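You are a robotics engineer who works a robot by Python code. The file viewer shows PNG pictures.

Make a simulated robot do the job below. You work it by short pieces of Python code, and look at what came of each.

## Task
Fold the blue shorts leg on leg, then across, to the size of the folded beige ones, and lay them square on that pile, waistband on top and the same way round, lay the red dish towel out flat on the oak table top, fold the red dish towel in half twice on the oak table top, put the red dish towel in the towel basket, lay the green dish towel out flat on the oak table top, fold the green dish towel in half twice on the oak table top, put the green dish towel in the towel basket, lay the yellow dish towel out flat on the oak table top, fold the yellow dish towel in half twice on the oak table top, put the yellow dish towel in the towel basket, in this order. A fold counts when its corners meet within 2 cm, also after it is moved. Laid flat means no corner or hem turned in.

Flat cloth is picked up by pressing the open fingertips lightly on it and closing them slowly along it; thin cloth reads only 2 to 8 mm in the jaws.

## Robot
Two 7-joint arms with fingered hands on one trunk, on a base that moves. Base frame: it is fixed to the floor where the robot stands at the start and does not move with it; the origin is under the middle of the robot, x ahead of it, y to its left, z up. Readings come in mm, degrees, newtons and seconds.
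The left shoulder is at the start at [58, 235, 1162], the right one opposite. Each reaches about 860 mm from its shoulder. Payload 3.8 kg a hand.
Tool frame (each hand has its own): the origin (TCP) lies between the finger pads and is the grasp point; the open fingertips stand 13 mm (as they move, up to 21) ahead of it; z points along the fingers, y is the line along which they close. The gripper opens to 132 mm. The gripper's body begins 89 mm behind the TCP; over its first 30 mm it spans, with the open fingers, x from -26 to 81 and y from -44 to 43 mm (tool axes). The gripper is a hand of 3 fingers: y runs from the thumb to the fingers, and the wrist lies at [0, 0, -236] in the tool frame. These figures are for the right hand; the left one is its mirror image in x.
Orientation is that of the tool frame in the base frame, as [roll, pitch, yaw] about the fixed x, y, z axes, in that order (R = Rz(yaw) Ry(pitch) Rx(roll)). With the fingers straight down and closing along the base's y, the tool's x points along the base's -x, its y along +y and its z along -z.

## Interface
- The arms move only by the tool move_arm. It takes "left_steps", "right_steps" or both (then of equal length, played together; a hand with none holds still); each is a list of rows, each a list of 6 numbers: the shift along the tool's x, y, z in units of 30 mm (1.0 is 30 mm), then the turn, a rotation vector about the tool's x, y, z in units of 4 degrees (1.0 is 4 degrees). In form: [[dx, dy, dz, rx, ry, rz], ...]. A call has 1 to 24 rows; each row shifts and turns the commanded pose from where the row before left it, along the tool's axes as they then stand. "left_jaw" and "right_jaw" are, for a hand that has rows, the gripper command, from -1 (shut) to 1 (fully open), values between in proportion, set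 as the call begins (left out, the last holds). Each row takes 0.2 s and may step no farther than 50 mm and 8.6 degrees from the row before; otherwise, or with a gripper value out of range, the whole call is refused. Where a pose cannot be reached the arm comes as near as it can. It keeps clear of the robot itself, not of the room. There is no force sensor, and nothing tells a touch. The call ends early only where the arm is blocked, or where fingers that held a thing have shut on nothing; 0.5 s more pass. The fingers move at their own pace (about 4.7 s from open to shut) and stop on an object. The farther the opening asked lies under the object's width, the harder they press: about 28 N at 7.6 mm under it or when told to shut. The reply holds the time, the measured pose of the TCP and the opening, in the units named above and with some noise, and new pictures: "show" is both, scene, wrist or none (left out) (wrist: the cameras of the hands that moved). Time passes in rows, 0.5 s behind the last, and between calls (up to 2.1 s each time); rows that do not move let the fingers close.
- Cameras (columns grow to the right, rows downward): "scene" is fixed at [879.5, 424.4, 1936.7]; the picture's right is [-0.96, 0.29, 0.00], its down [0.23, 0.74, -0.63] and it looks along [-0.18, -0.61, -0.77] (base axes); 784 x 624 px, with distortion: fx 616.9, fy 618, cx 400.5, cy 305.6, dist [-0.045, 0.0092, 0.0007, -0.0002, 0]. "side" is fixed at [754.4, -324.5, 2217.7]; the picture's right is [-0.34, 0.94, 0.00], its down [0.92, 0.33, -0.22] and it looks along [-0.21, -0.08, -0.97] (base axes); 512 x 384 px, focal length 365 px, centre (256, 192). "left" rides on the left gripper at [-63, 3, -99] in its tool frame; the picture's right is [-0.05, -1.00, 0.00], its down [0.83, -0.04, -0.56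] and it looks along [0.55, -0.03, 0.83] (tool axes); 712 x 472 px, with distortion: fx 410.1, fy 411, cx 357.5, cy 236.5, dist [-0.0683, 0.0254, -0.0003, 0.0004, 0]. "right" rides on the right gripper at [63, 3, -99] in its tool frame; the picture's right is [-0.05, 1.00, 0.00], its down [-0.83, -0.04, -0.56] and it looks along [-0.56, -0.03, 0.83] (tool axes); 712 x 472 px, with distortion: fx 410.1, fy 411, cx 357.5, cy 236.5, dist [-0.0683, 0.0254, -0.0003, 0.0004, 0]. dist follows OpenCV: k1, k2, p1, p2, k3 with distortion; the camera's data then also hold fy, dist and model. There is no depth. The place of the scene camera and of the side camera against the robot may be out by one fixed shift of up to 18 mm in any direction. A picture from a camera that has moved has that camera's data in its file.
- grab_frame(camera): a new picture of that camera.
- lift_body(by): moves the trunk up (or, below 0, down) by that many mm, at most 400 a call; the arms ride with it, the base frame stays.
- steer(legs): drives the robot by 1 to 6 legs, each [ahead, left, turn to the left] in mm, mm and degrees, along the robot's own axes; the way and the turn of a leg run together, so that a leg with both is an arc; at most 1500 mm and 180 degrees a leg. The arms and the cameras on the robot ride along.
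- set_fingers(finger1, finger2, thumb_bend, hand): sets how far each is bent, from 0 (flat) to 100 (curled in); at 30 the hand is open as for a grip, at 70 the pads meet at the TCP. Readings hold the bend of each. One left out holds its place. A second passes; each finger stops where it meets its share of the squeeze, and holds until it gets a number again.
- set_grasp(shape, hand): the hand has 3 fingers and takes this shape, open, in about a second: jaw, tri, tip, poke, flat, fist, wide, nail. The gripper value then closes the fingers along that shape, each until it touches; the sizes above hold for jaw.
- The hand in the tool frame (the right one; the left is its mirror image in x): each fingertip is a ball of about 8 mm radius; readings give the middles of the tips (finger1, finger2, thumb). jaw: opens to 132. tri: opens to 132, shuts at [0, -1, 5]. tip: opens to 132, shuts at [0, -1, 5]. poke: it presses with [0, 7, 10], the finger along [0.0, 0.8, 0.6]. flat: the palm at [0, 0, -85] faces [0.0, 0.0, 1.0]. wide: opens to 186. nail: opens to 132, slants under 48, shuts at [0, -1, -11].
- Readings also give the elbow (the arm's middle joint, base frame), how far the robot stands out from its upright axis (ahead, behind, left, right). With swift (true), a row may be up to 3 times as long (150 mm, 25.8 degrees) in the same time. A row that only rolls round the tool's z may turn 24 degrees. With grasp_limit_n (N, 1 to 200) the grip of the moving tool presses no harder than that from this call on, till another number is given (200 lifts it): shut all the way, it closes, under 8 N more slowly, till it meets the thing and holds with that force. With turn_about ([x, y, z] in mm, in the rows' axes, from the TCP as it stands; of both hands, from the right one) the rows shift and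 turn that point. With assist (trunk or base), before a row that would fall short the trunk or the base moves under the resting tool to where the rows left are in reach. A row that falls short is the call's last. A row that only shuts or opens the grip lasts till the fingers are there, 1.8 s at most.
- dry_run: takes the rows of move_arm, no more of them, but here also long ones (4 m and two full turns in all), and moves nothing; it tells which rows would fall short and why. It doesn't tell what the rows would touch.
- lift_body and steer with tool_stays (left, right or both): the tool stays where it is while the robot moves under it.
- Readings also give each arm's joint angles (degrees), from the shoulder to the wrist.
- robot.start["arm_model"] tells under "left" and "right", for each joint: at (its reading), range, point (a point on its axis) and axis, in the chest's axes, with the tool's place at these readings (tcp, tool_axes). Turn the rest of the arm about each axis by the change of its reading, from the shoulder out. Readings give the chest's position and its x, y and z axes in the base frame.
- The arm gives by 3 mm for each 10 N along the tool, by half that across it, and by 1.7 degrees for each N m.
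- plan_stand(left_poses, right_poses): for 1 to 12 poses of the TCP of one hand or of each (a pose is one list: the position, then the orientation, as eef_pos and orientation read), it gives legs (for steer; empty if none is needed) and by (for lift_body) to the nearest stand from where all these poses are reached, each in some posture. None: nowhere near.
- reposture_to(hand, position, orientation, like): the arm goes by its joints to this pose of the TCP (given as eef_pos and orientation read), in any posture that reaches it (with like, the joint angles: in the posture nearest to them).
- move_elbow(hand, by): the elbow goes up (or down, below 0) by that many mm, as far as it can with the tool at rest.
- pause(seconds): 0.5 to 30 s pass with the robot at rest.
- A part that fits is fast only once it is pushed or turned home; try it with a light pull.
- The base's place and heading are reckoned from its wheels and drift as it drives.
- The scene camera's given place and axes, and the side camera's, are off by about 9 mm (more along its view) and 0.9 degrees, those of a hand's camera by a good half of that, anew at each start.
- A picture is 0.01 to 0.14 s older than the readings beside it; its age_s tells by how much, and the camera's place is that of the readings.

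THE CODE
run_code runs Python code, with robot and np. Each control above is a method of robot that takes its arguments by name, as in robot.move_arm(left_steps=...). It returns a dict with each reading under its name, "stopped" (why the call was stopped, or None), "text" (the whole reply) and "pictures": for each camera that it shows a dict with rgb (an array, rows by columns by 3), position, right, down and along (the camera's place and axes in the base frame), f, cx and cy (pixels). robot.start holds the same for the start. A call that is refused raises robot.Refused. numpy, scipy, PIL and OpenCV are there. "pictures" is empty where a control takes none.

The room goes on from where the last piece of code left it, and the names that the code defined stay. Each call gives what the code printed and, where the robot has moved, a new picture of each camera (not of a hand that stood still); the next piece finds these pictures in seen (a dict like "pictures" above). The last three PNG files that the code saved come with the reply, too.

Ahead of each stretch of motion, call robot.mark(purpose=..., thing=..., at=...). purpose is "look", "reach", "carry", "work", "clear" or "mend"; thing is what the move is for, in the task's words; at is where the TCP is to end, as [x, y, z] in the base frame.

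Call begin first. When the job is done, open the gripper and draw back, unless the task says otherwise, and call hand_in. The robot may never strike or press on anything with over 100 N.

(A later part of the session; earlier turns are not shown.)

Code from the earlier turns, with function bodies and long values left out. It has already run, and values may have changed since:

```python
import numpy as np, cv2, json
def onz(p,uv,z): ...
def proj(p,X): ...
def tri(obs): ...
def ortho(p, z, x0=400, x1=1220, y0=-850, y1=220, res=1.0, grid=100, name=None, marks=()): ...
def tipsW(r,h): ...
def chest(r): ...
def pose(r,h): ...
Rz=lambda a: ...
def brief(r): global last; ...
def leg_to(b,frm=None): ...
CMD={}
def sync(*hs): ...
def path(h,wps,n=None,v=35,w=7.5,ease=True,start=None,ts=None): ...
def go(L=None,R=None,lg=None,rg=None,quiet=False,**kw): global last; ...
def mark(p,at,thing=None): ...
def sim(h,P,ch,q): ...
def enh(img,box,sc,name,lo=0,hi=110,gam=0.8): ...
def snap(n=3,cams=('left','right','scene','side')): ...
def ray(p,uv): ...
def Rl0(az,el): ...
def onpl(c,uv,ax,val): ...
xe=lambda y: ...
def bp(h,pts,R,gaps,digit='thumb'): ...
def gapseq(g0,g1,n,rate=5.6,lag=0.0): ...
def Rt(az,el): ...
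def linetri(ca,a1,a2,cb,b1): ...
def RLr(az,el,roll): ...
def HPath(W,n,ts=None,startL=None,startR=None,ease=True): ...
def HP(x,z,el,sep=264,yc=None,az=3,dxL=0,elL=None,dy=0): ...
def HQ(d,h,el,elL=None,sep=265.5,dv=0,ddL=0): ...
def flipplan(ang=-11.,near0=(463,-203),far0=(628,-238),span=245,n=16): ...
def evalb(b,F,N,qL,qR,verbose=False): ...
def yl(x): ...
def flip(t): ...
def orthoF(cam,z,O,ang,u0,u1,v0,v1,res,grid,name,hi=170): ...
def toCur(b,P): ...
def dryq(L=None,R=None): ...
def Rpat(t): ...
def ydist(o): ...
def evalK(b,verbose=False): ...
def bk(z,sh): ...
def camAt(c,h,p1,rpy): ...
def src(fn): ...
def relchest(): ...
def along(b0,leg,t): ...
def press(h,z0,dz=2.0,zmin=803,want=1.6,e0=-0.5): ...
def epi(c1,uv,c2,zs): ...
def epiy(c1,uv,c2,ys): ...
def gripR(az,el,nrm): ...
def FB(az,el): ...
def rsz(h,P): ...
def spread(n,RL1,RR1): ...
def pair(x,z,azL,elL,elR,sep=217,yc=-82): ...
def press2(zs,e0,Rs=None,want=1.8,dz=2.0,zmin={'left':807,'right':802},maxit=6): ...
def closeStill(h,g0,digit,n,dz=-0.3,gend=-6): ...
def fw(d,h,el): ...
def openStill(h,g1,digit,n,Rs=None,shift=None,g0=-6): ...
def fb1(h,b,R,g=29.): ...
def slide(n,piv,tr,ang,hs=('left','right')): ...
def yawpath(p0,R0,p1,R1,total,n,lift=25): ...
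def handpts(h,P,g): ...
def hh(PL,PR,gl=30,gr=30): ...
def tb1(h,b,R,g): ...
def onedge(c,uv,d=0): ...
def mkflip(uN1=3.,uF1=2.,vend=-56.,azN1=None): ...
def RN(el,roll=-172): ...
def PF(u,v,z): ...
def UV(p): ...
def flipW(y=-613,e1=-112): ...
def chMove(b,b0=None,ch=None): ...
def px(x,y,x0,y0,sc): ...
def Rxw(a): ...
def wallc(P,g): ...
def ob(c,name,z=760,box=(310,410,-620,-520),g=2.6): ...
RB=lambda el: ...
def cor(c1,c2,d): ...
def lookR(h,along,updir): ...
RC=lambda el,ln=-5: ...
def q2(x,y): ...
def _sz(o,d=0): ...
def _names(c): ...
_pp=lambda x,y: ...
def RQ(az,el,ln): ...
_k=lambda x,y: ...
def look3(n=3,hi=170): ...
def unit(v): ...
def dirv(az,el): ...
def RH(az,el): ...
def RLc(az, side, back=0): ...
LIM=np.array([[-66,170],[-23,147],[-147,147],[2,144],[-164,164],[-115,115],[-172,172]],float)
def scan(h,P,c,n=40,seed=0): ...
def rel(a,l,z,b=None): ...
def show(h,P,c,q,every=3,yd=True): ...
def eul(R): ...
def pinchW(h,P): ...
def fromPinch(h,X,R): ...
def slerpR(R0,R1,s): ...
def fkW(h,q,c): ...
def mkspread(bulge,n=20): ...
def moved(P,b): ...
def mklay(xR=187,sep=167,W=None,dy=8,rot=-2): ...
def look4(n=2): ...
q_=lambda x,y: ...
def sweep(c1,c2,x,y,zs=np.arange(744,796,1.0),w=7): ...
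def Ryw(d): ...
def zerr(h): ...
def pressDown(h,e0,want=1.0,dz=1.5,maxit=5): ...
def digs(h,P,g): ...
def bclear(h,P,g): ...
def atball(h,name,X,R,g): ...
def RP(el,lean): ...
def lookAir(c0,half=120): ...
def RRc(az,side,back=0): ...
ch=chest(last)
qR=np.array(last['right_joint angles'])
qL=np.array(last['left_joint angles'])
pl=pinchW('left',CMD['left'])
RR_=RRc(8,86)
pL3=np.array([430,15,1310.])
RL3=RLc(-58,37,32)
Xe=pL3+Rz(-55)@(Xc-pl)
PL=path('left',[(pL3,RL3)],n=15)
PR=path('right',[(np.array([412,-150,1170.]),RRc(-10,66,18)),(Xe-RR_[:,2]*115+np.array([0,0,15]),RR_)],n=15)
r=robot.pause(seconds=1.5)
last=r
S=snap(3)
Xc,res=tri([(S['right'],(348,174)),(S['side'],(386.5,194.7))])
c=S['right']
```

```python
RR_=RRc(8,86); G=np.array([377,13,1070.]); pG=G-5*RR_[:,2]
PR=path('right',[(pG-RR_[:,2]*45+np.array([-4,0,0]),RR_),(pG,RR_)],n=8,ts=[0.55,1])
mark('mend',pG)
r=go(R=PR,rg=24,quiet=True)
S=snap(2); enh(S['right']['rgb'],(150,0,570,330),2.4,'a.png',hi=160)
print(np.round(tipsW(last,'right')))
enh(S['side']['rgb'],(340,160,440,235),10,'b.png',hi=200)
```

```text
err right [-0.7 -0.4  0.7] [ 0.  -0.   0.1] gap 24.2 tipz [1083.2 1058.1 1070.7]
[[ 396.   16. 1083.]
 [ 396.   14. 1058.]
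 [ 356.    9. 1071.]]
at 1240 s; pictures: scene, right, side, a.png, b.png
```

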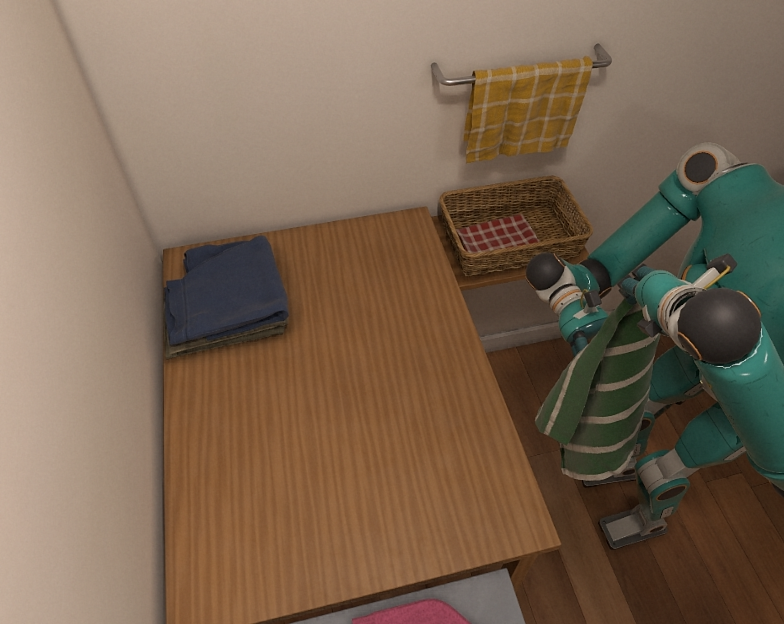

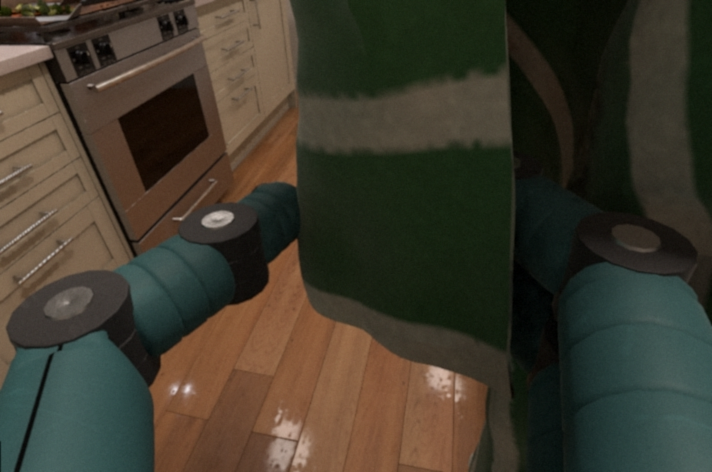

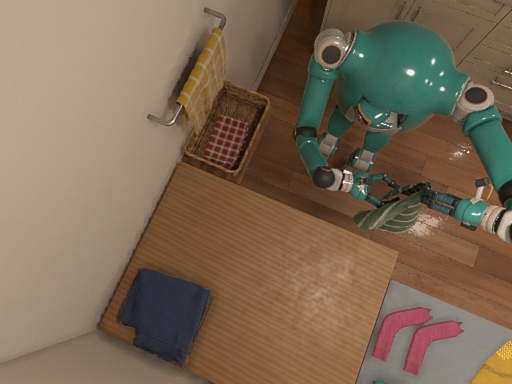

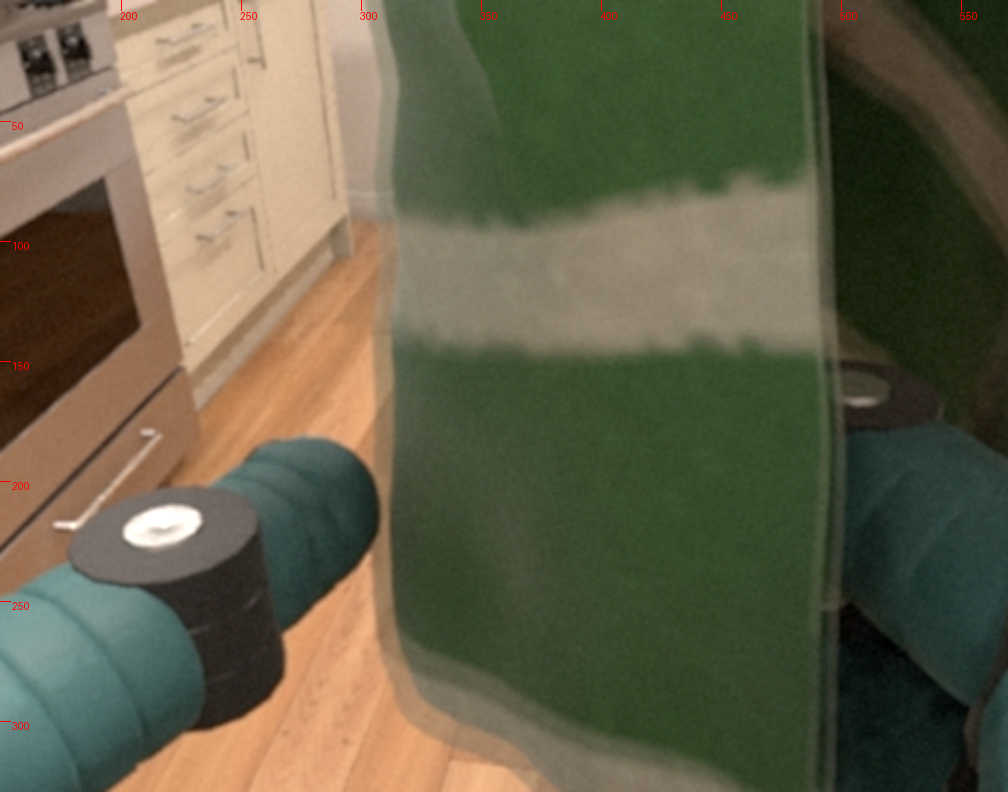

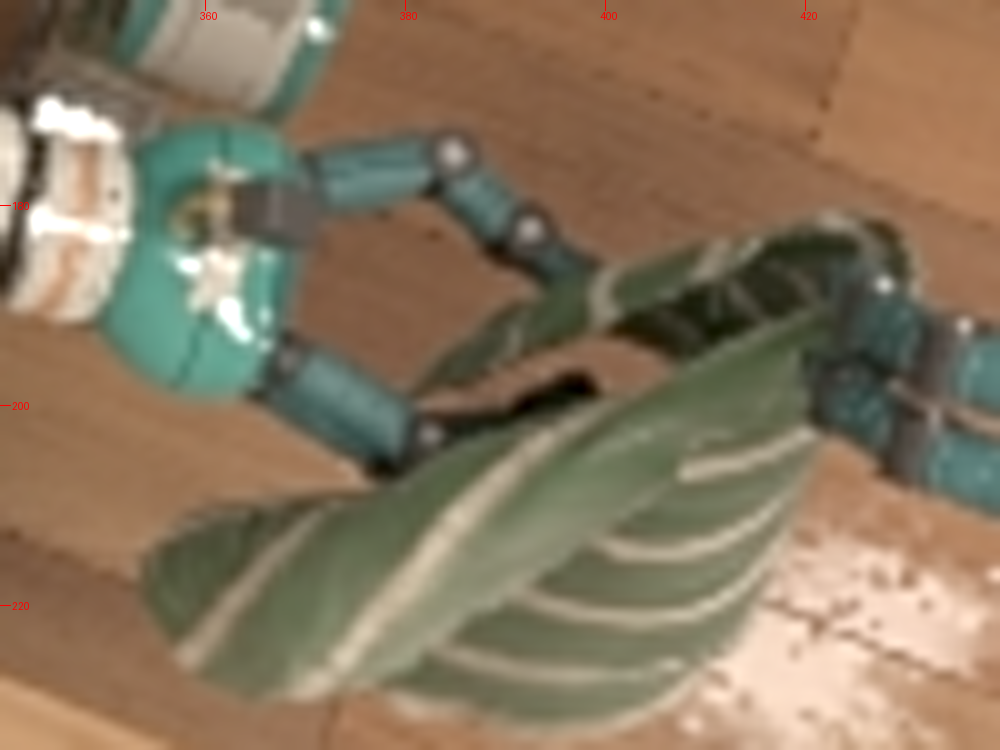

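```python
S=snap(2); enh(S['right']['rgb'],(150,0,620,472),2,'a.png',hi=160)
enh(S['side']['rgb'],(350,165,430,225),12,'b.png',hi=200)
```

```text
at 1242 s; pictures: a.png, b.png
```

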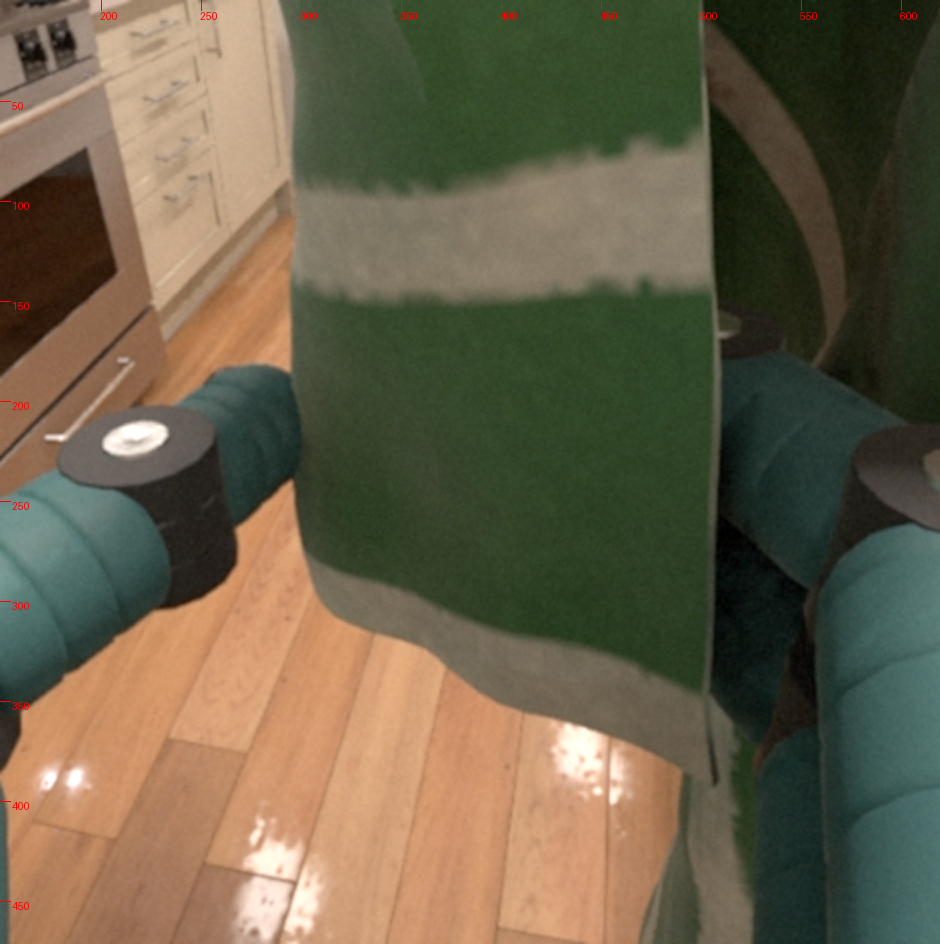

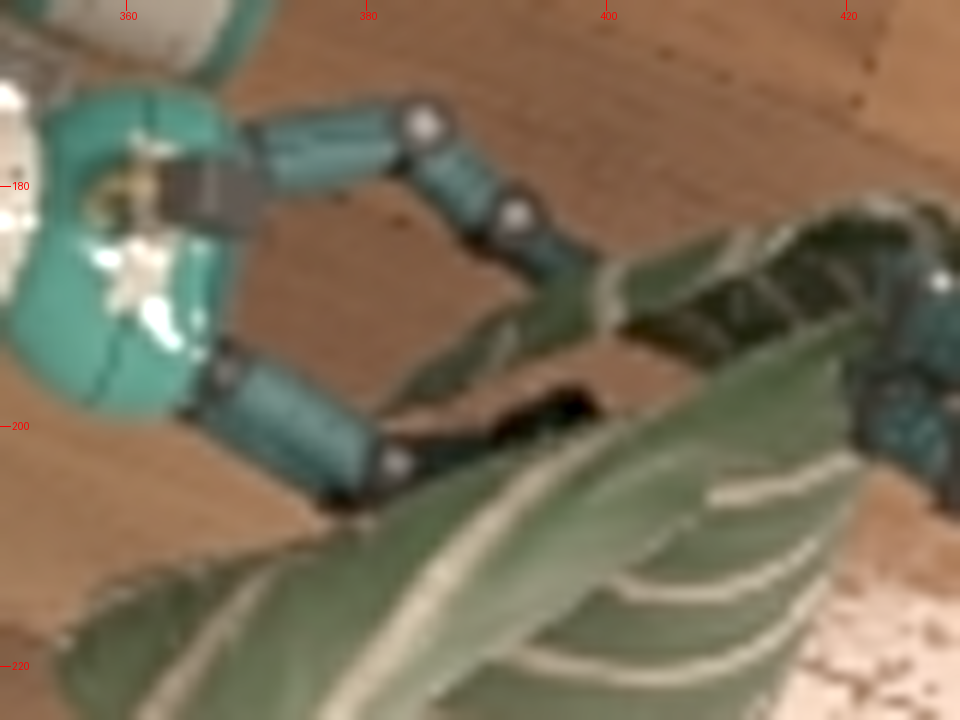

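```python
Xc,res=tri([(S['right'],(507,392)),(S['side'],(380,200))]); print(Xc,res)
p,R=pose(last,'right'); print('tool',R.T@(Xc-p))
X2,res=tri([(S['right'],(505,145)),(S['side'],(388.5,194.5))]); print(X2,res,R.T@(X2-p))
```

```text
[ 412.1  -30.5 1065.9] [6.570176945812572, 6.570176945812555]
tool [ -8.   29.3 -42.3]
[ 403.   -19.7 1111. ] [6.907391794099384, 6.907391794099395] [ 37.7  21.9 -33.5]
at 1242 s; pictures: none, as the robot has not moved
```

```python
p0,R0=CMD['right']
gs=gapseq(24,-8,7); PR=[]
for i,g in enumerate(gs):
    s=min(1,(i+1)/3)
    PR.append((p0+R0@np.array([7*s,(24-max(g,-4))/2*0.8,-22*s]),R0))
r=go(R=PR,rg=-8); print(last['right_fingertips'])
S=snap(2); enh(S['right']['rgb'],(150,0,620,472),2,'a.png',hi=160)
```

```text
t 1243.7 stopped None base [-35.3, -90.9, -5.6] chest [-16.9, -95.2, 1145.0] trunk [-441.0, 41.0]
  left [429.1, 15.4, 1309.9] [142.2, 30.8, 10.5] gap 0.0 q [ 109.   60.  -29.   68.  132. -112.    2.] el [ 327.  277. 1246.]
  right [390.7, -11.8, 1079.8] [178.9, -86.1, 99.2] gap 0.0 q [ 56.   5.  -7. 102.  91. -82.  48.] el [ 215. -333.  902.]
  err right [-1.1 -0.2  0.9] [ 0.1 -0.1  0.1] gap 0.0 tipz [1091.6 1067.5 1079.3]
[[12.2, 3.8, 5.9], [-11.9, 5.1, 6.0], [-0.1, -4.2, 5.9]]
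at 1245 s; pictures: scene, right, side, a.png
```

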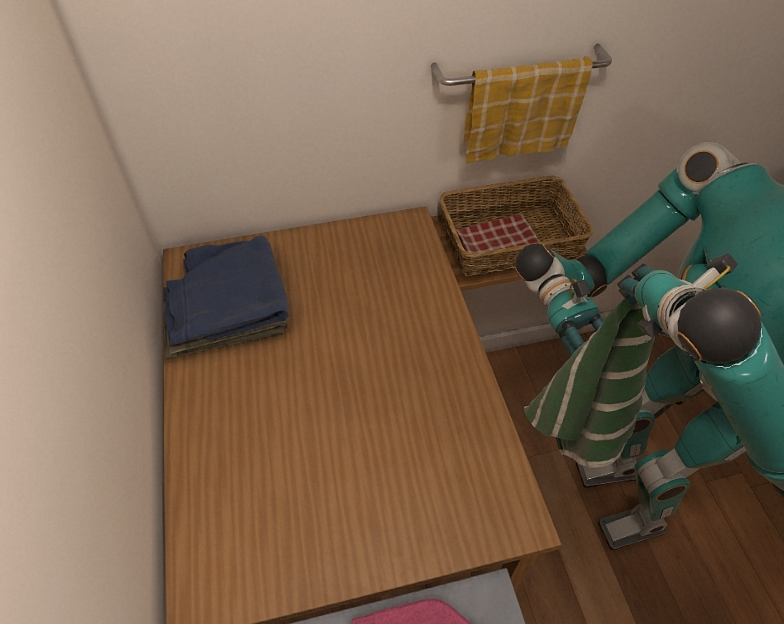

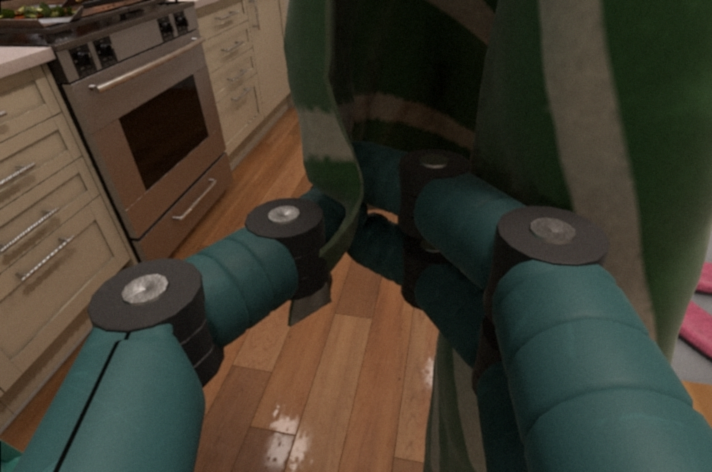

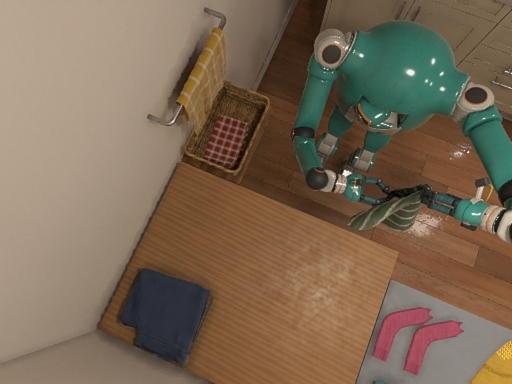

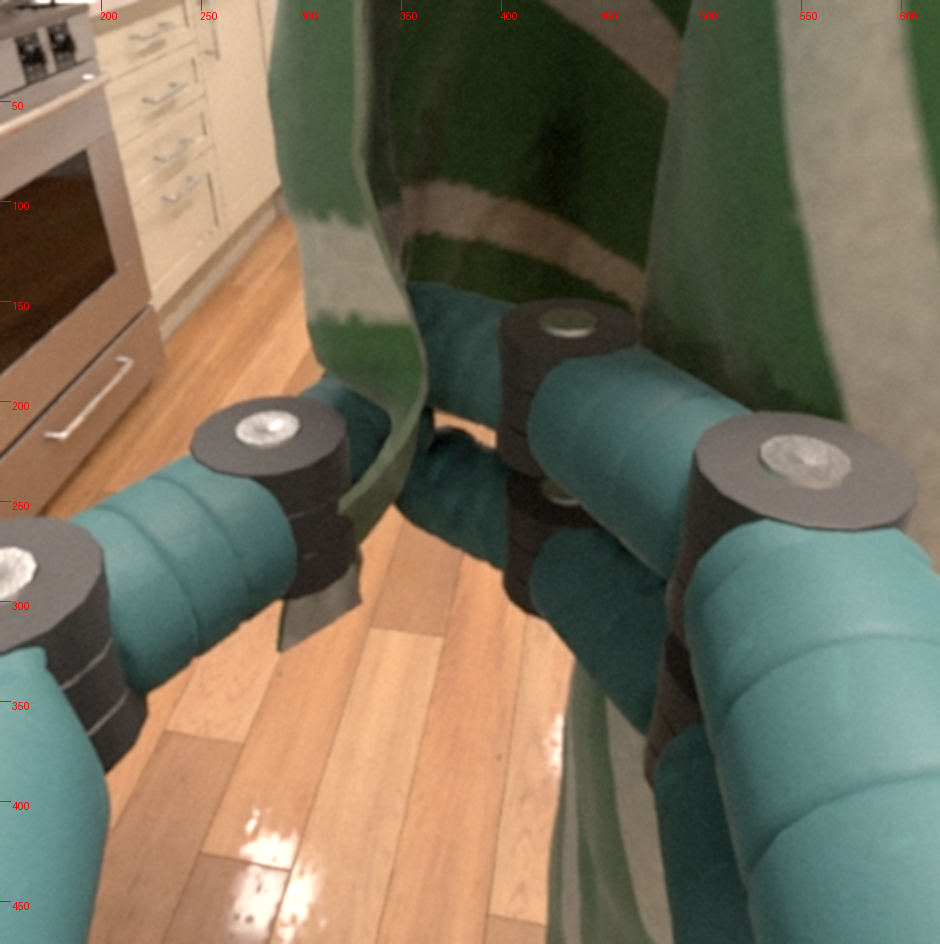

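```python
def best(h,P,c,q0s):
    out=[]
    for q0 in q0s:
        x=sim(h,[P]*3,c,np.array(q0,float))[-1]; m=min((x[1]-LIM[:,0]).min(),(LIM[:,1]-x[1]).min()); out.append((x[0]>1,-m,x))
    out.sort(key=lambda t:t[:2]); return out[0][2],-out[0][1]
Q0R=[[95,45,-80,80,85,-60,60],[100,30,-80,60,85,-70,90]]; Q0L=[[86,60,-70,90,95,-55,40],[100,70,-80,110,90,-70,60]]
for yc in (-150,-220):
  for b in [(230,-20,-50),(215,20,-45),(200,-40,-40),(240,-60,-55)]:
    c=chMove(b); s=''
    for (y,z,el) in [(yc-130,812,-88),(yc,885,-72),(yc+85,826,-58),(yc+120,822,-68),(yc+190,816,-90)]:
        xR,mR=best('right',(np.array([535,y,z]),Rt(-93,el)),c,Q0R); xL,mL=best('left',(np.array([695,y,z]),Rl0(-93,el)),c,Q0L)
        s+=f' | R{xR[0]:.0f} m{mR:.0f} q4={xR[1][3]:.0f} L{xL[0]:.0f} m{mL:.0f} q4={xL[1][3]:.0f}'
    print(yc,b,s)
```

```text
-150 (230, -20, -50)  | R0 m34 q4=95 L0 m44 q4=100 | R0 m13 q4=92 L0 m10 q4=134 | R27 m0 q4=71 L0 m6 q4=138 | R19 m0 q4=72 L0 m5 q4=139 | R0 m1 q4=75 L0 m4 q4=140
-150 (215, 20, -45)  | R0 m36 q4=95 L0 m44 q4=83 | R0 m14 q4=95 L0 m22 q4=122 | R0 m6 q4=74 L0 m14 q4=130 | R0 m7 q4=76 L0 m12 q4=132 | R0 m9 q4=81 L0 m12 q4=132
-150 (200, -40, -40)  | R0 m27 q4=98 L0 m44 q4=88 | R0 m9 q4=90 L0 m22 q4=122 | R12 m0 q4=63 L0 m17 q4=127 | R4 m0 q4=64 L0 m15 q4=129 | R0 m4 q4=70 L0 m14 q4=130
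-150 (240, -60, -55)  | R0 m31 q4=94 L0 m30 q4=114 | R0 m12 q4=87 L0 m1 q4=143 | R80 m0 q4=73 L0 m3 q4=141 | R73 m0 q4=73 L0 m1 q4=143 | R55 m0 q4=75 L1 m0 q4=144
-220 (230, -20, -50)  | R0 m37 q4=92 L0 m44 q4=84 | R0 m18 q4=96 L0 m20 q4=124 | R0 m8 q4=79 L0 m10 q4=134 | R0 m9 q4=81 L0 m8 q4=136 | R0 m11 q4=85 L0 m8 q4=136
-220 (215, 20, -45)  | R0 m38 q4=90 L0 m41 q4=61 | R0 m20 q4=98 L0 m33 q4=111 | R0 m11 q4=84 L0 m19 q4=125 | R0 m11 q4=85 L0 m18 q4=126 | R0 m12 q4=89 L0 m18 q4=126
-220 (200, -40, -40)  | R0 m37 q4=96 L0 m42 q4=70 | R0 m13 q4=96 L0 m31 q4=113 | R0 m8 q4=75 L0 m20 q4=124 | R0 m8 q4=77 L0 m19 q4=125 | R0 m8 q4=82 L0 m19 q4=125
-220 (240, -60, -55)  | R0 m36 q4=92 L0 m44 q4=100 | R0 m17 q4=93 L0 m9 q4=135 | R16 m0 q4=75 L0 m3 q4=141 | R8 m0 q4=76 L0 m2 q4=142 | R0 m2 q4=80 L0 m1 q4=143
at 1245 s; pictures: none, as the robot has not moved
```

```python
ch=chest(last); qR=np.array(last['right_joint angles']); qL=np.array(last['left_joint angles'])
offR=np.array([0,0.0,5.8]); offL=np.array([0,-1.5,5.0])
AZT=-3; ut=dirv(AZT,0); vt=dirv(AZT+90,0)
def pr2(x,z,side,back,sep=236,yc=-188):
    c=np.array([x,yc-(x-660)*0.052,z])
    return fromPinch('left',c+vt*sep/2,RLc(AZT,side,back)), fromPinch('right',c-vt*sep/2,RRc(AZT,side,back))
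a0=pinchW('right',CMD['right']); l0=pinchW('left',CMD['left']); print(a0,l0,np.linalg.norm(a0-l0))
L1,R1=pr2(412,1150,35,35); a1=pinchW('right',R1); l1=pinchW('left',L1)
n=18; PL=[];PR=[]
for i in range(1,n+1):
    t=i/n; s=t*t*(3-2*t)
    mid=(a0+l0)/2*(1-s)+(a1+l1)/2*s+np.array([0,0,40*np.sin(np.pi*s)])
    d=unit((l0-a0)*(1-s)+(l1-a1)*s)*(np.linalg.norm(a0-l0)*(1-s)+236*s)
    PR.append(fromPinch('right',mid-d/2,slerpR(CMD['right'][1],R1[1],s))); PL.append(fromPinch('left',mid+d/2,slerpR(CMD['left'][1],L1[1],s)))
print(max(rsz('right',PR)[1]),max(rsz('left',PL)[1]),min(hh(PL,PR,0,0)))
oR=show('right',PR,ch,qR,6); oL=show('left',PL,ch,qL,6)
WD=[pr2(418,1050,33,32),pr2(448,965,30,32),pr2(535,888,26,35),pr2(640,864,22,38)]
PLd=path('left',[w[0] for w in WD],n=18,start=L1); PRd=path('right',[w[1] for w in WD],n=18,start=R1)
oR2=show('right',PRd,ch,oR[-1][1],4); oL2=show('left',PLd,ch,oL[-1][1],4)
```

```text
[ 391.    -5.9 1078.5] [ 427.9   12.7 1305.8] 231.08551714021004
5.4 4.7 157
r 5 0.0 [ 60.  18.  -2. 113.  89. -89.  57.] el [ 237. -402.  933.] tcp [ 391.  -95. 1107.] 243 (299, 315, 410)
r 11 0.0 [  68.   42.    8.  120.   92. -102.   58.] el [ 244. -515. 1026.] tcp [ 398. -244. 1157.] 127 (179, 202, 310)
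r 17 0.1 [  67.   50.    8.  125.   87. -105.   53.] el [ 222. -553. 1049.] tcp [ 403. -296. 1154.] 89 (142, 163, 300)
l 5 0.2 [ 106.   62.  -23.   78.  125. -105.   17.] el [ 322.  292. 1237.] tcp [ 430.    6. 1319.] 663 (772, 1014, 913)
l 11 0.1 [ 89.  72. -19. 113. 110. -83.  46.] el [ 284.  356. 1190.] tcp [ 423.  -15. 1231.] 632 (774, 1076, 877)
l 17 0.0 [ 87.  71. -28. 130.  88. -75.  74.] el [ 290.  352. 1176.] tcp [ 417.  -54. 1154.] 592 (744, 1072, 814)
r 3 0.0 [  55.   46.    7.  129.   79. -102.   48.] el [ 189. -548.  987.] tcp [ 408. -296. 1069.] 94 (177, 166, 306)
r 7 0.0 [ 44.  40.   1. 126.  65. -96.  38.] el [ 152. -532.  934.] tcp [ 436. -297.  975.] 115 (222, 181, 317)
r 11 0.0 [ 43.  36.  -7. 112.  53. -85.  27.] el [ 152. -510.  916.] tcp [ 503. -301.  904.] 141 (261, 203, 329)
r 15 0.1 [ 52.  32. -12.  92.  47. -75.  19.] el [ 196. -481.  929.] tcp [ 592. -305.  872.] 166 (272, 234, 343)
r 17 0.1 [ 57.  30. -13.  83.  46. -71.  15.] el [ 219. -466.  943.] tcp [ 630. -307.  868.] 178 (275, 250, 348)
l 3 0.0 [ 77.  70. -34. 135.  78. -71.  75.] el [ 284.  359. 1135.] tcp [ 422.  -55. 1069.] 592 (731, 1079, 808)
l 7 0.0 [ 69.  65. -42. 131.  63. -66.  73.] el [ 282.  353. 1086.] tcp [450. -56. 976.] 593 (720, 1073, 797)
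l 11 0.1 [ 66.  58. -49. 117.  53. -60.  66.] el [ 290.  328. 1048.] tcp [517. -60. 904.] 604 (715, 1048, 785)
l 15 0.2 [ 71.  50. -53.  97.  51. -54.  56.] el [ 315.  284. 1038.] tcp [606. -65. 872.] 629 (708, 1006, 771)
l 17 0.1 [ 74.  46. -54.  87.  53. -52.  52.] el [ 327.  262. 1040.] tcp [645. -67. 869.] 641 (704, 983, 766)
at 1245 s; pictures: none, as the robot has not moved
```

```python
mark('mend',(a1+l1)/2)
r=go(L=PL,R=PR); print(last['left_fingertips'],last['right_fingertips'])
S=snap(1)
enh(S['scene']['rgb'],(440,190,680,430),4,'a.png',hi=220)
```

```text
t 1249.2 stopped None base [-35.3, -90.9, -5.6] chest [-17.1, -95.0, 1145.0] trunk [-441.0, 41.0]
  left [416.3, -54.4, 1154.8] [139.1, 28.2, 65.1] gap 0.0 q [ 94.  78. -40. 131.  91. -66.  74.] el [ 269.  366. 1213.]
  right [402.1, -296.1, 1153.7] [139.4, -27.9, 108.9] gap 0.0 q [ 66.  58.   4. 125.  90. -97.  53.] el [ 200. -581. 1071.]
  err left [-0.9 -0.1  0.6] [-0.3 -0.2  0.2] gap 0.0 tipz [1157.6 1146.4 1151.3]
  err right [-0.8  0.  -0.2] [-0.1 -0.1 -0. ] gap 0.0 tipz [1156.6 1146.  1149.3]
[[-12.1, 1.8, 6.0], [12.2, 0.1, 4.0], [-0.2, -3.2, 2.6]] [[12.0, 1.8, 5.6], [-12.3, 3.7, 6.1], [0.2, -3.5, 3.7]]
at 1250 s; pictures: scene, right, left, side, a.png
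```

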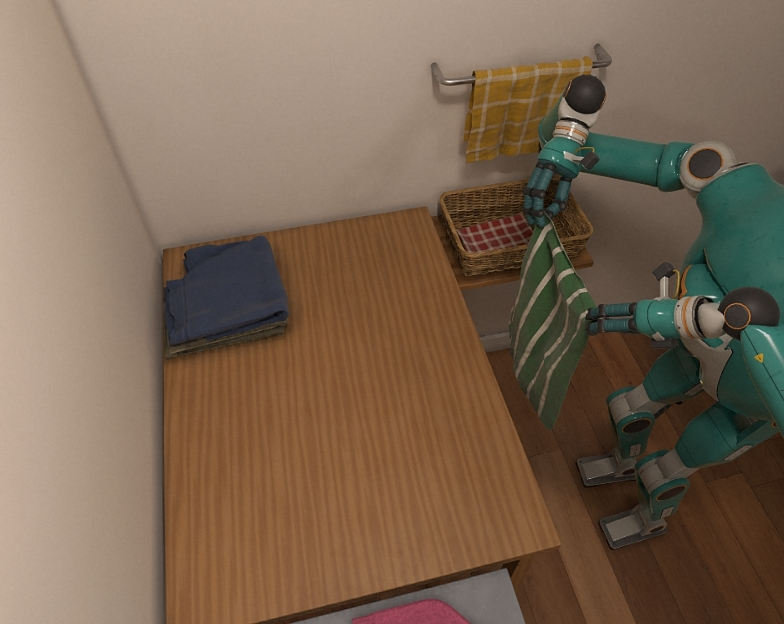

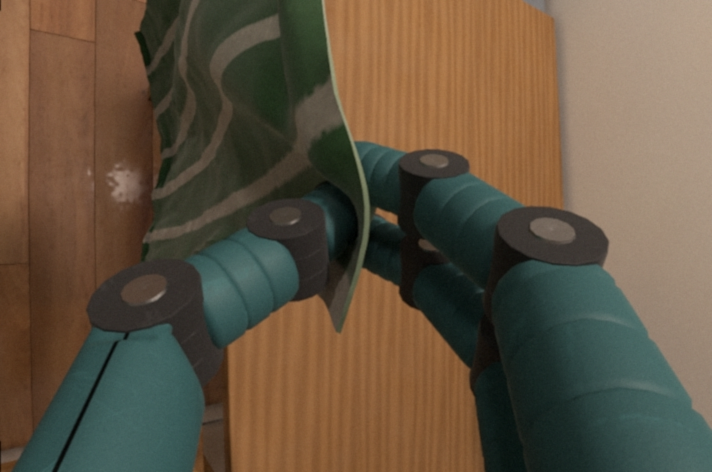

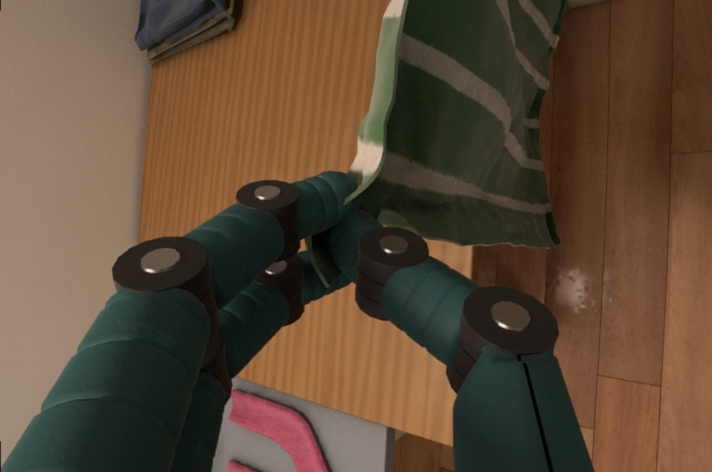

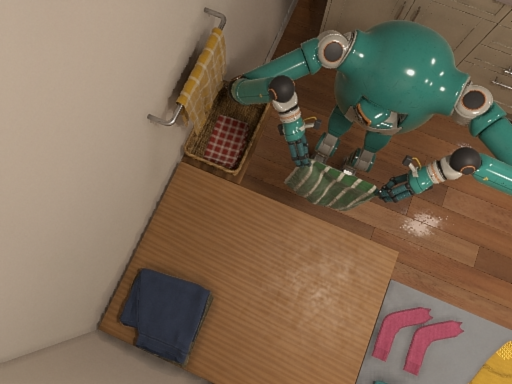

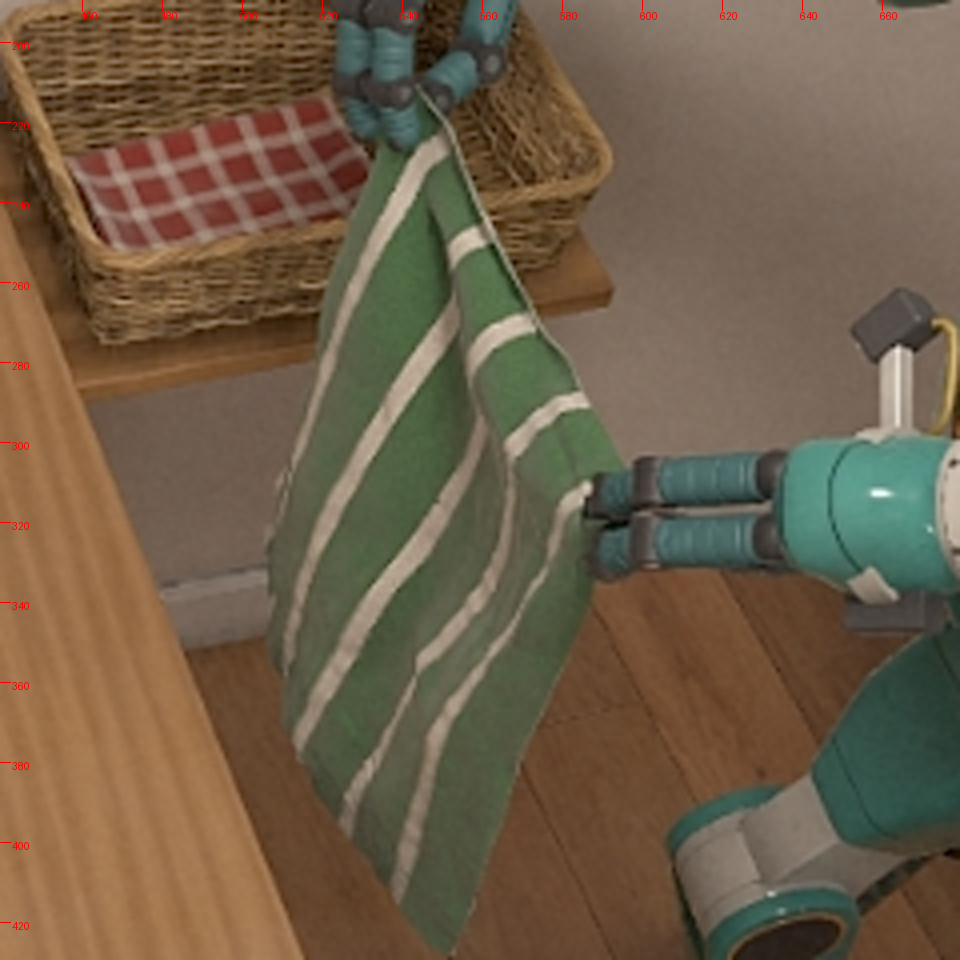

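```python
ch=chest(last); qR=np.array(last['right_joint angles']); qL=np.array(last['left_joint angles'])
WD=[pr2(420,1050,30,28,242,-182),pr2(448,968,27,26,244,-184),pr2(535,890,22,28,244,-186),pr2(640,866,18,32,244)]
PLd=path('left',[w[0] for w in WD],n=18); PRd=path('right',[w[1] for w in WD],n=18)
oR2=show('right',PRd,ch,qR,3); oL2=show('left',PLd,ch,qL,9)
print(min(x[2][2] for x in oR2), min(ydist(x) for x in oR2))
```

```text
r 2 0.0 [ 60.  56.   0. 127.  86. -96.  53.] el [ 188. -580. 1043.] tcp [ 406. -293. 1093.] 62 (133, 134, 313)
r 5 0.0 [ 54.  54.  -6. 126.  78. -93.  51.] el [ 172. -576. 1010.] tcp [ 419. -294. 1022.] 66 (160, 137, 324)
r 8 0.0 [ 50.  51. -12. 121.  69. -89.  45.] el [ 164. -567.  985.] tcp [ 449. -298.  958.] 75 (189, 147, 332)
r 11 0.0 [ 52.  47. -18. 109.  61. -83.  38.] el [ 178. -546.  972.] tcp [ 504. -302.  906.] 96 (215, 168, 343)
r 14 0.1 [ 57.  42. -23.  95.  55. -77.  32.] el [ 207. -519.  974.] tcp [ 569. -306.  880.] 123 (230, 197, 352)
r 17 0.1 [ 64.  38. -26.  79.  53. -71.  25.] el [ 240. -489.  988.] tcp [ 631. -310.  871.] 153 (242, 229, 360)
l 8 0.0 [ 80.  68. -56. 126.  69. -62.  75.] el [ 294.  347. 1129.] tcp [464. -50. 958.] 601 (713, 1067, 790)
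l 17 0.1 [ 83.  47. -65.  83.  62. -54.  55.] el [ 345.  250. 1083.] tcp [645. -64. 871.] 644 (690, 973, 754)
971.5707767920346 60.86178602361906
at 1250 s; pictures: none, as the robot has not moved
```

```python
mark('work',(640,-188,866))
r=go(L=PLd,R=PRd); print(last['left_fingertips'],last['right_fingertips'])
b=np.array(last['robot x, y, heading']); b2=(b[0]+225*ut[0],b[1]+225*ut[1],b[2])
print(b2, leg_to(b2))
mark('work',(865,-200,866))
r=robot.steer(legs=[leg_to(b2)]); last=r; sync(); brief(r)
S=snap(2)
ortho(S['side'],801,430,960,-400,0,res=0.6,grid=50,name='a.png')
enh(S['scene']['rgb'],(260,260,560,480),4,'b.png',hi=220)
```

```text
t 1254.6 stopped None base [-35.4, -90.9, -5.6] chest [-17.3, -95.0, 1145.8] trunk [-441.0, 41.0]
  left [644.6, -63.4, 871.2] [146.5, 15.2, 77.4] gap 0.0 q [ 83.  48. -65.  83.  62. -54.  56.] el [ 345.  250. 1084.]
  right [630.7, -310.4, 871.5] [146.5, -15.2, 96.6] gap 0.0 q [ 64.  38. -26.  79.  53. -71.  26.] el [ 240. -490.  990.]
  err left [-0.6  0.1  0.4] [-0.  -0.2  0.2] gap 0.0 tipz [870.5 864.8 867.5]
  err right [0.1 0.  0.8] [ 0.  -0.2 -0.2] gap 0.0 tipz [872.  865.5 866.7]
[[-12.1, 1.8, 6.0], [12.2, 0.1, 4.0], [-0.2, -3.2, 2.6]] [[12.3, 3.9, 6.0], [-11.6, 3.6, 6.0], [0.2, -3.5, 3.7]]
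(np.float64(189.2916453197791), np.float64(-102.67559015466237), np.float64(-5.6)) [224.76837820291078, 10.206672329082092, 0.0]
t 1256.7 stopped None base [189.5, -103.6, -5.7] chest [205.5, -106.2, 1145.6] trunk [-441.0, 41.0]
  left [867.2, -78.1, 870.4] [146.6, 15.2, 77.2] gap 0.0 q [ 83.  48. -65.  83.  62. -54.  56.] el [ 568.  237. 1084.]
  right [851.2, -324.9, 870.2] [146.7, -15.3, 96.4] gap 0.0 q [ 64.  38. -26.  79.  53. -71.  25.] el [ 459. -502.  989.]
at 1257 s; pictures: scene, right, left, side, a.png, b.png
```

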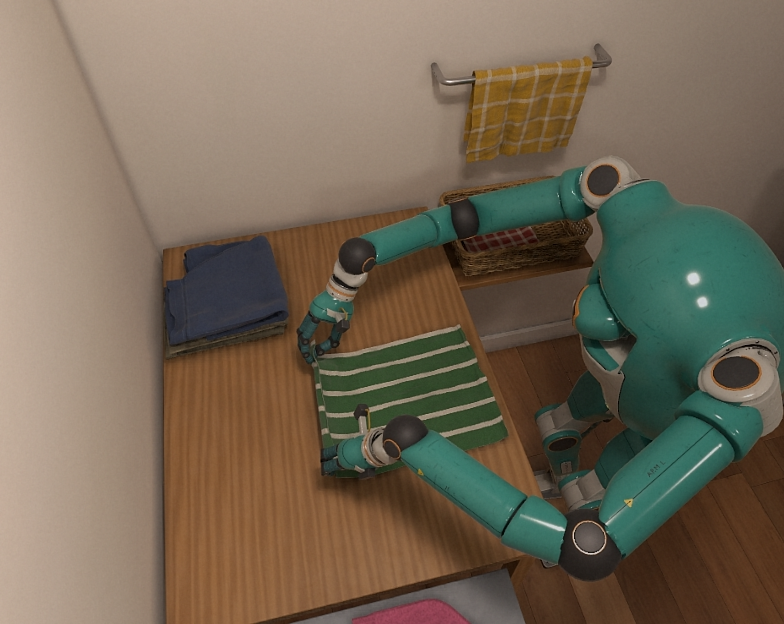

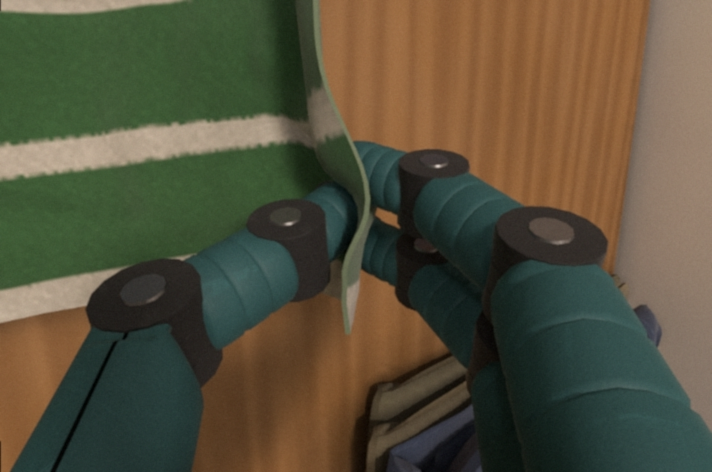

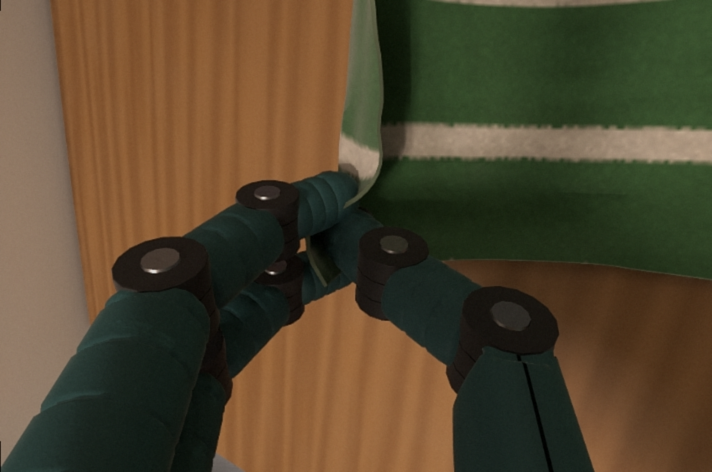

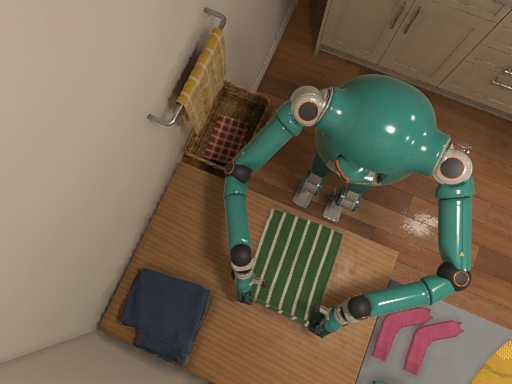

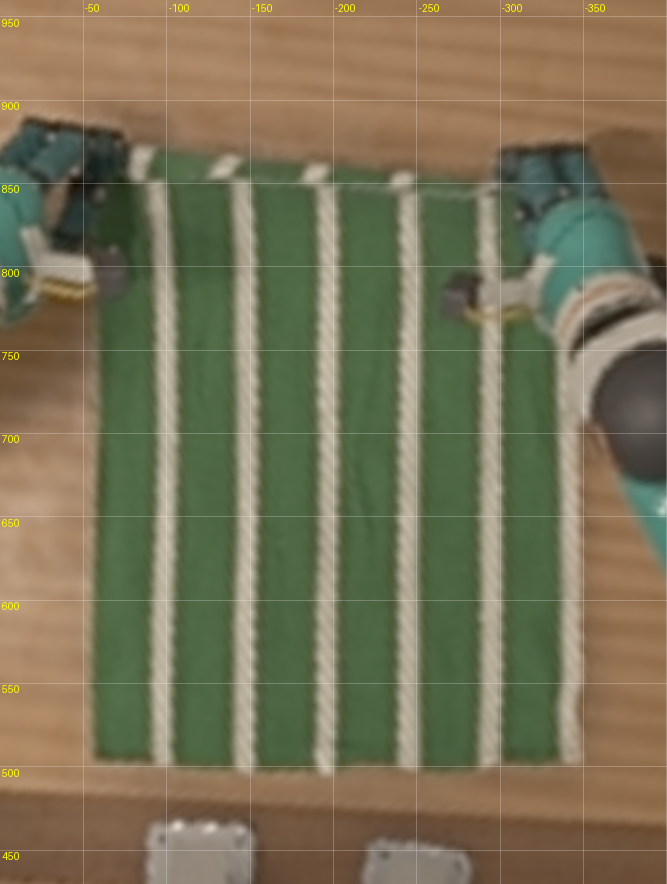

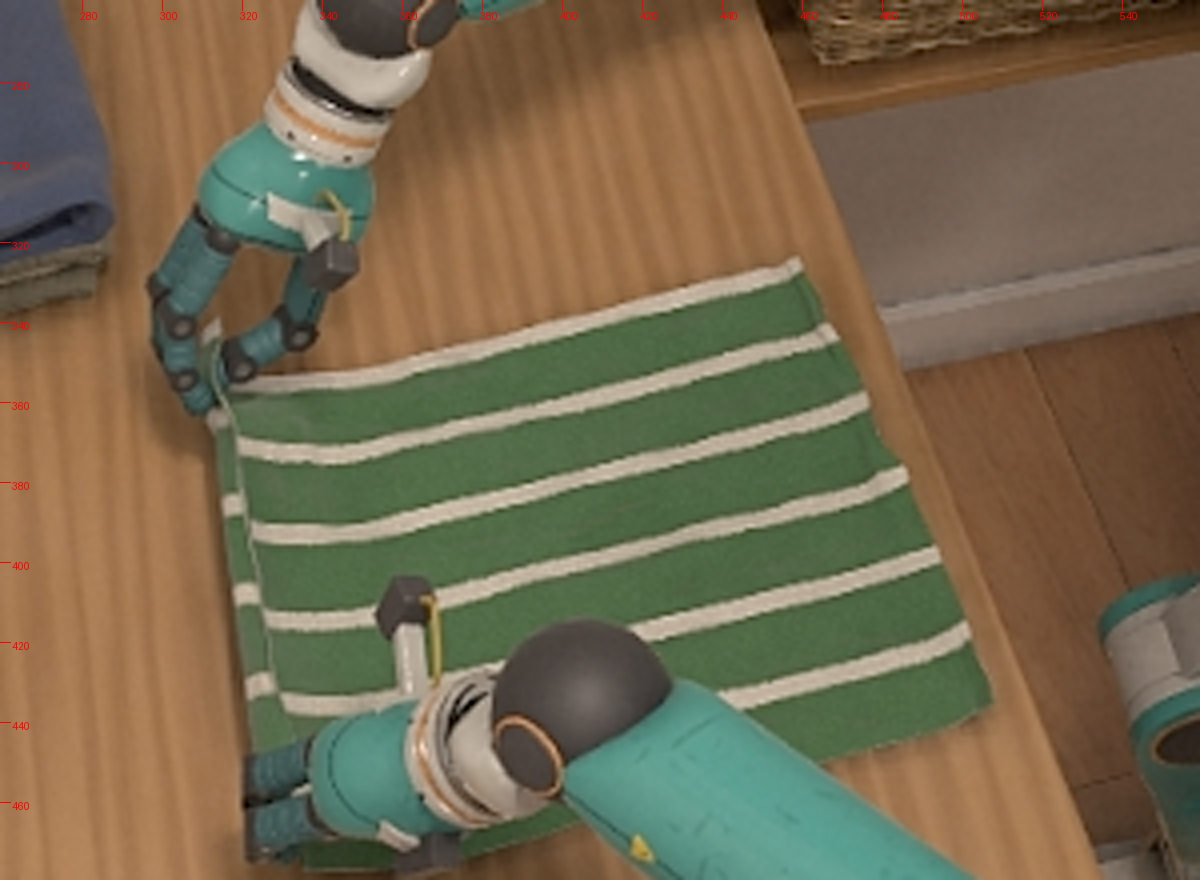

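```python
import inspect
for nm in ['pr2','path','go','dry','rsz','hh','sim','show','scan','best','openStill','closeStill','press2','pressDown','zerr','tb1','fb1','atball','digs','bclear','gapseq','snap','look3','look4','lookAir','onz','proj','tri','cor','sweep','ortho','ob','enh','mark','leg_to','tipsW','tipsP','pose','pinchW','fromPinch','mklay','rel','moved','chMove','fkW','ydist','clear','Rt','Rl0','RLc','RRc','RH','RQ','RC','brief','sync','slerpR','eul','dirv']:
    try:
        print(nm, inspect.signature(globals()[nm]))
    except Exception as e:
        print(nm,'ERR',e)
print(offR,offL)
print(CMD)
look3()
```

```text
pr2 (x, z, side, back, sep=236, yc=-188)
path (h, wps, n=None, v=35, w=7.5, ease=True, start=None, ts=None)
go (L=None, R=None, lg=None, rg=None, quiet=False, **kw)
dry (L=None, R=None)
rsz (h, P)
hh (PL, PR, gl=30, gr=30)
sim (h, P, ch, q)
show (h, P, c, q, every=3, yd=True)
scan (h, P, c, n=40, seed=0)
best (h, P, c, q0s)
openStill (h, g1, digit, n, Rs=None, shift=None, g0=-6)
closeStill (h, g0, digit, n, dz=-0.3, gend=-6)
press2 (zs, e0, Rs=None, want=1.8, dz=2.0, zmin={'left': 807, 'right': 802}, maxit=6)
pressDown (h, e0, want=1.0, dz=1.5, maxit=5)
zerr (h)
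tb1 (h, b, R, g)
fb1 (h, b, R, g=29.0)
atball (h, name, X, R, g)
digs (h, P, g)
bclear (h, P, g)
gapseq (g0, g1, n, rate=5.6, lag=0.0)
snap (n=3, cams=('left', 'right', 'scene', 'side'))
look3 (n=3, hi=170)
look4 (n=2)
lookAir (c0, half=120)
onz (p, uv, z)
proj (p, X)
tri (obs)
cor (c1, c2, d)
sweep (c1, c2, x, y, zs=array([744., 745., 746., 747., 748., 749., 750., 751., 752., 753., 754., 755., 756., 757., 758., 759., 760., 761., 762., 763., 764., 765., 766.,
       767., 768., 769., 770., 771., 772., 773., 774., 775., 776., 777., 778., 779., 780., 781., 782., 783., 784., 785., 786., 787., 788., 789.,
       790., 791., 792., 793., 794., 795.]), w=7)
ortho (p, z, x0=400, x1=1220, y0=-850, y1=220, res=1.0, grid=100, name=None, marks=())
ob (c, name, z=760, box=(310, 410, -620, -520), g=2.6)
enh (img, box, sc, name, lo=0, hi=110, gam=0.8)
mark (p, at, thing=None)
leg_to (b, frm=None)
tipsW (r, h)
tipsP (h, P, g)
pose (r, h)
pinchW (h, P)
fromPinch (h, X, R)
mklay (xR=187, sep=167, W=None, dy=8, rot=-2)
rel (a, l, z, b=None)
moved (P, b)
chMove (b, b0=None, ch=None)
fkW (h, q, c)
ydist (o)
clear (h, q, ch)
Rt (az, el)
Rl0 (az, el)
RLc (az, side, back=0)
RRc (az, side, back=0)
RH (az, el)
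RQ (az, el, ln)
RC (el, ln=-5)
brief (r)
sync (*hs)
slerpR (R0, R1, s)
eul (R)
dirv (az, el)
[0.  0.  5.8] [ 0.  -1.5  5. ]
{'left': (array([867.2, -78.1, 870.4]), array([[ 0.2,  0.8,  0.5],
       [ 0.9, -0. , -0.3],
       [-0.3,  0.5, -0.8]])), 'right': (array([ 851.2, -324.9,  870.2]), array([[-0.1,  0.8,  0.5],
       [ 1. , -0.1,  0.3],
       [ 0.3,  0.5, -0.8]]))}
at 1257 s; pictures: a.png, b.png, c.png
```

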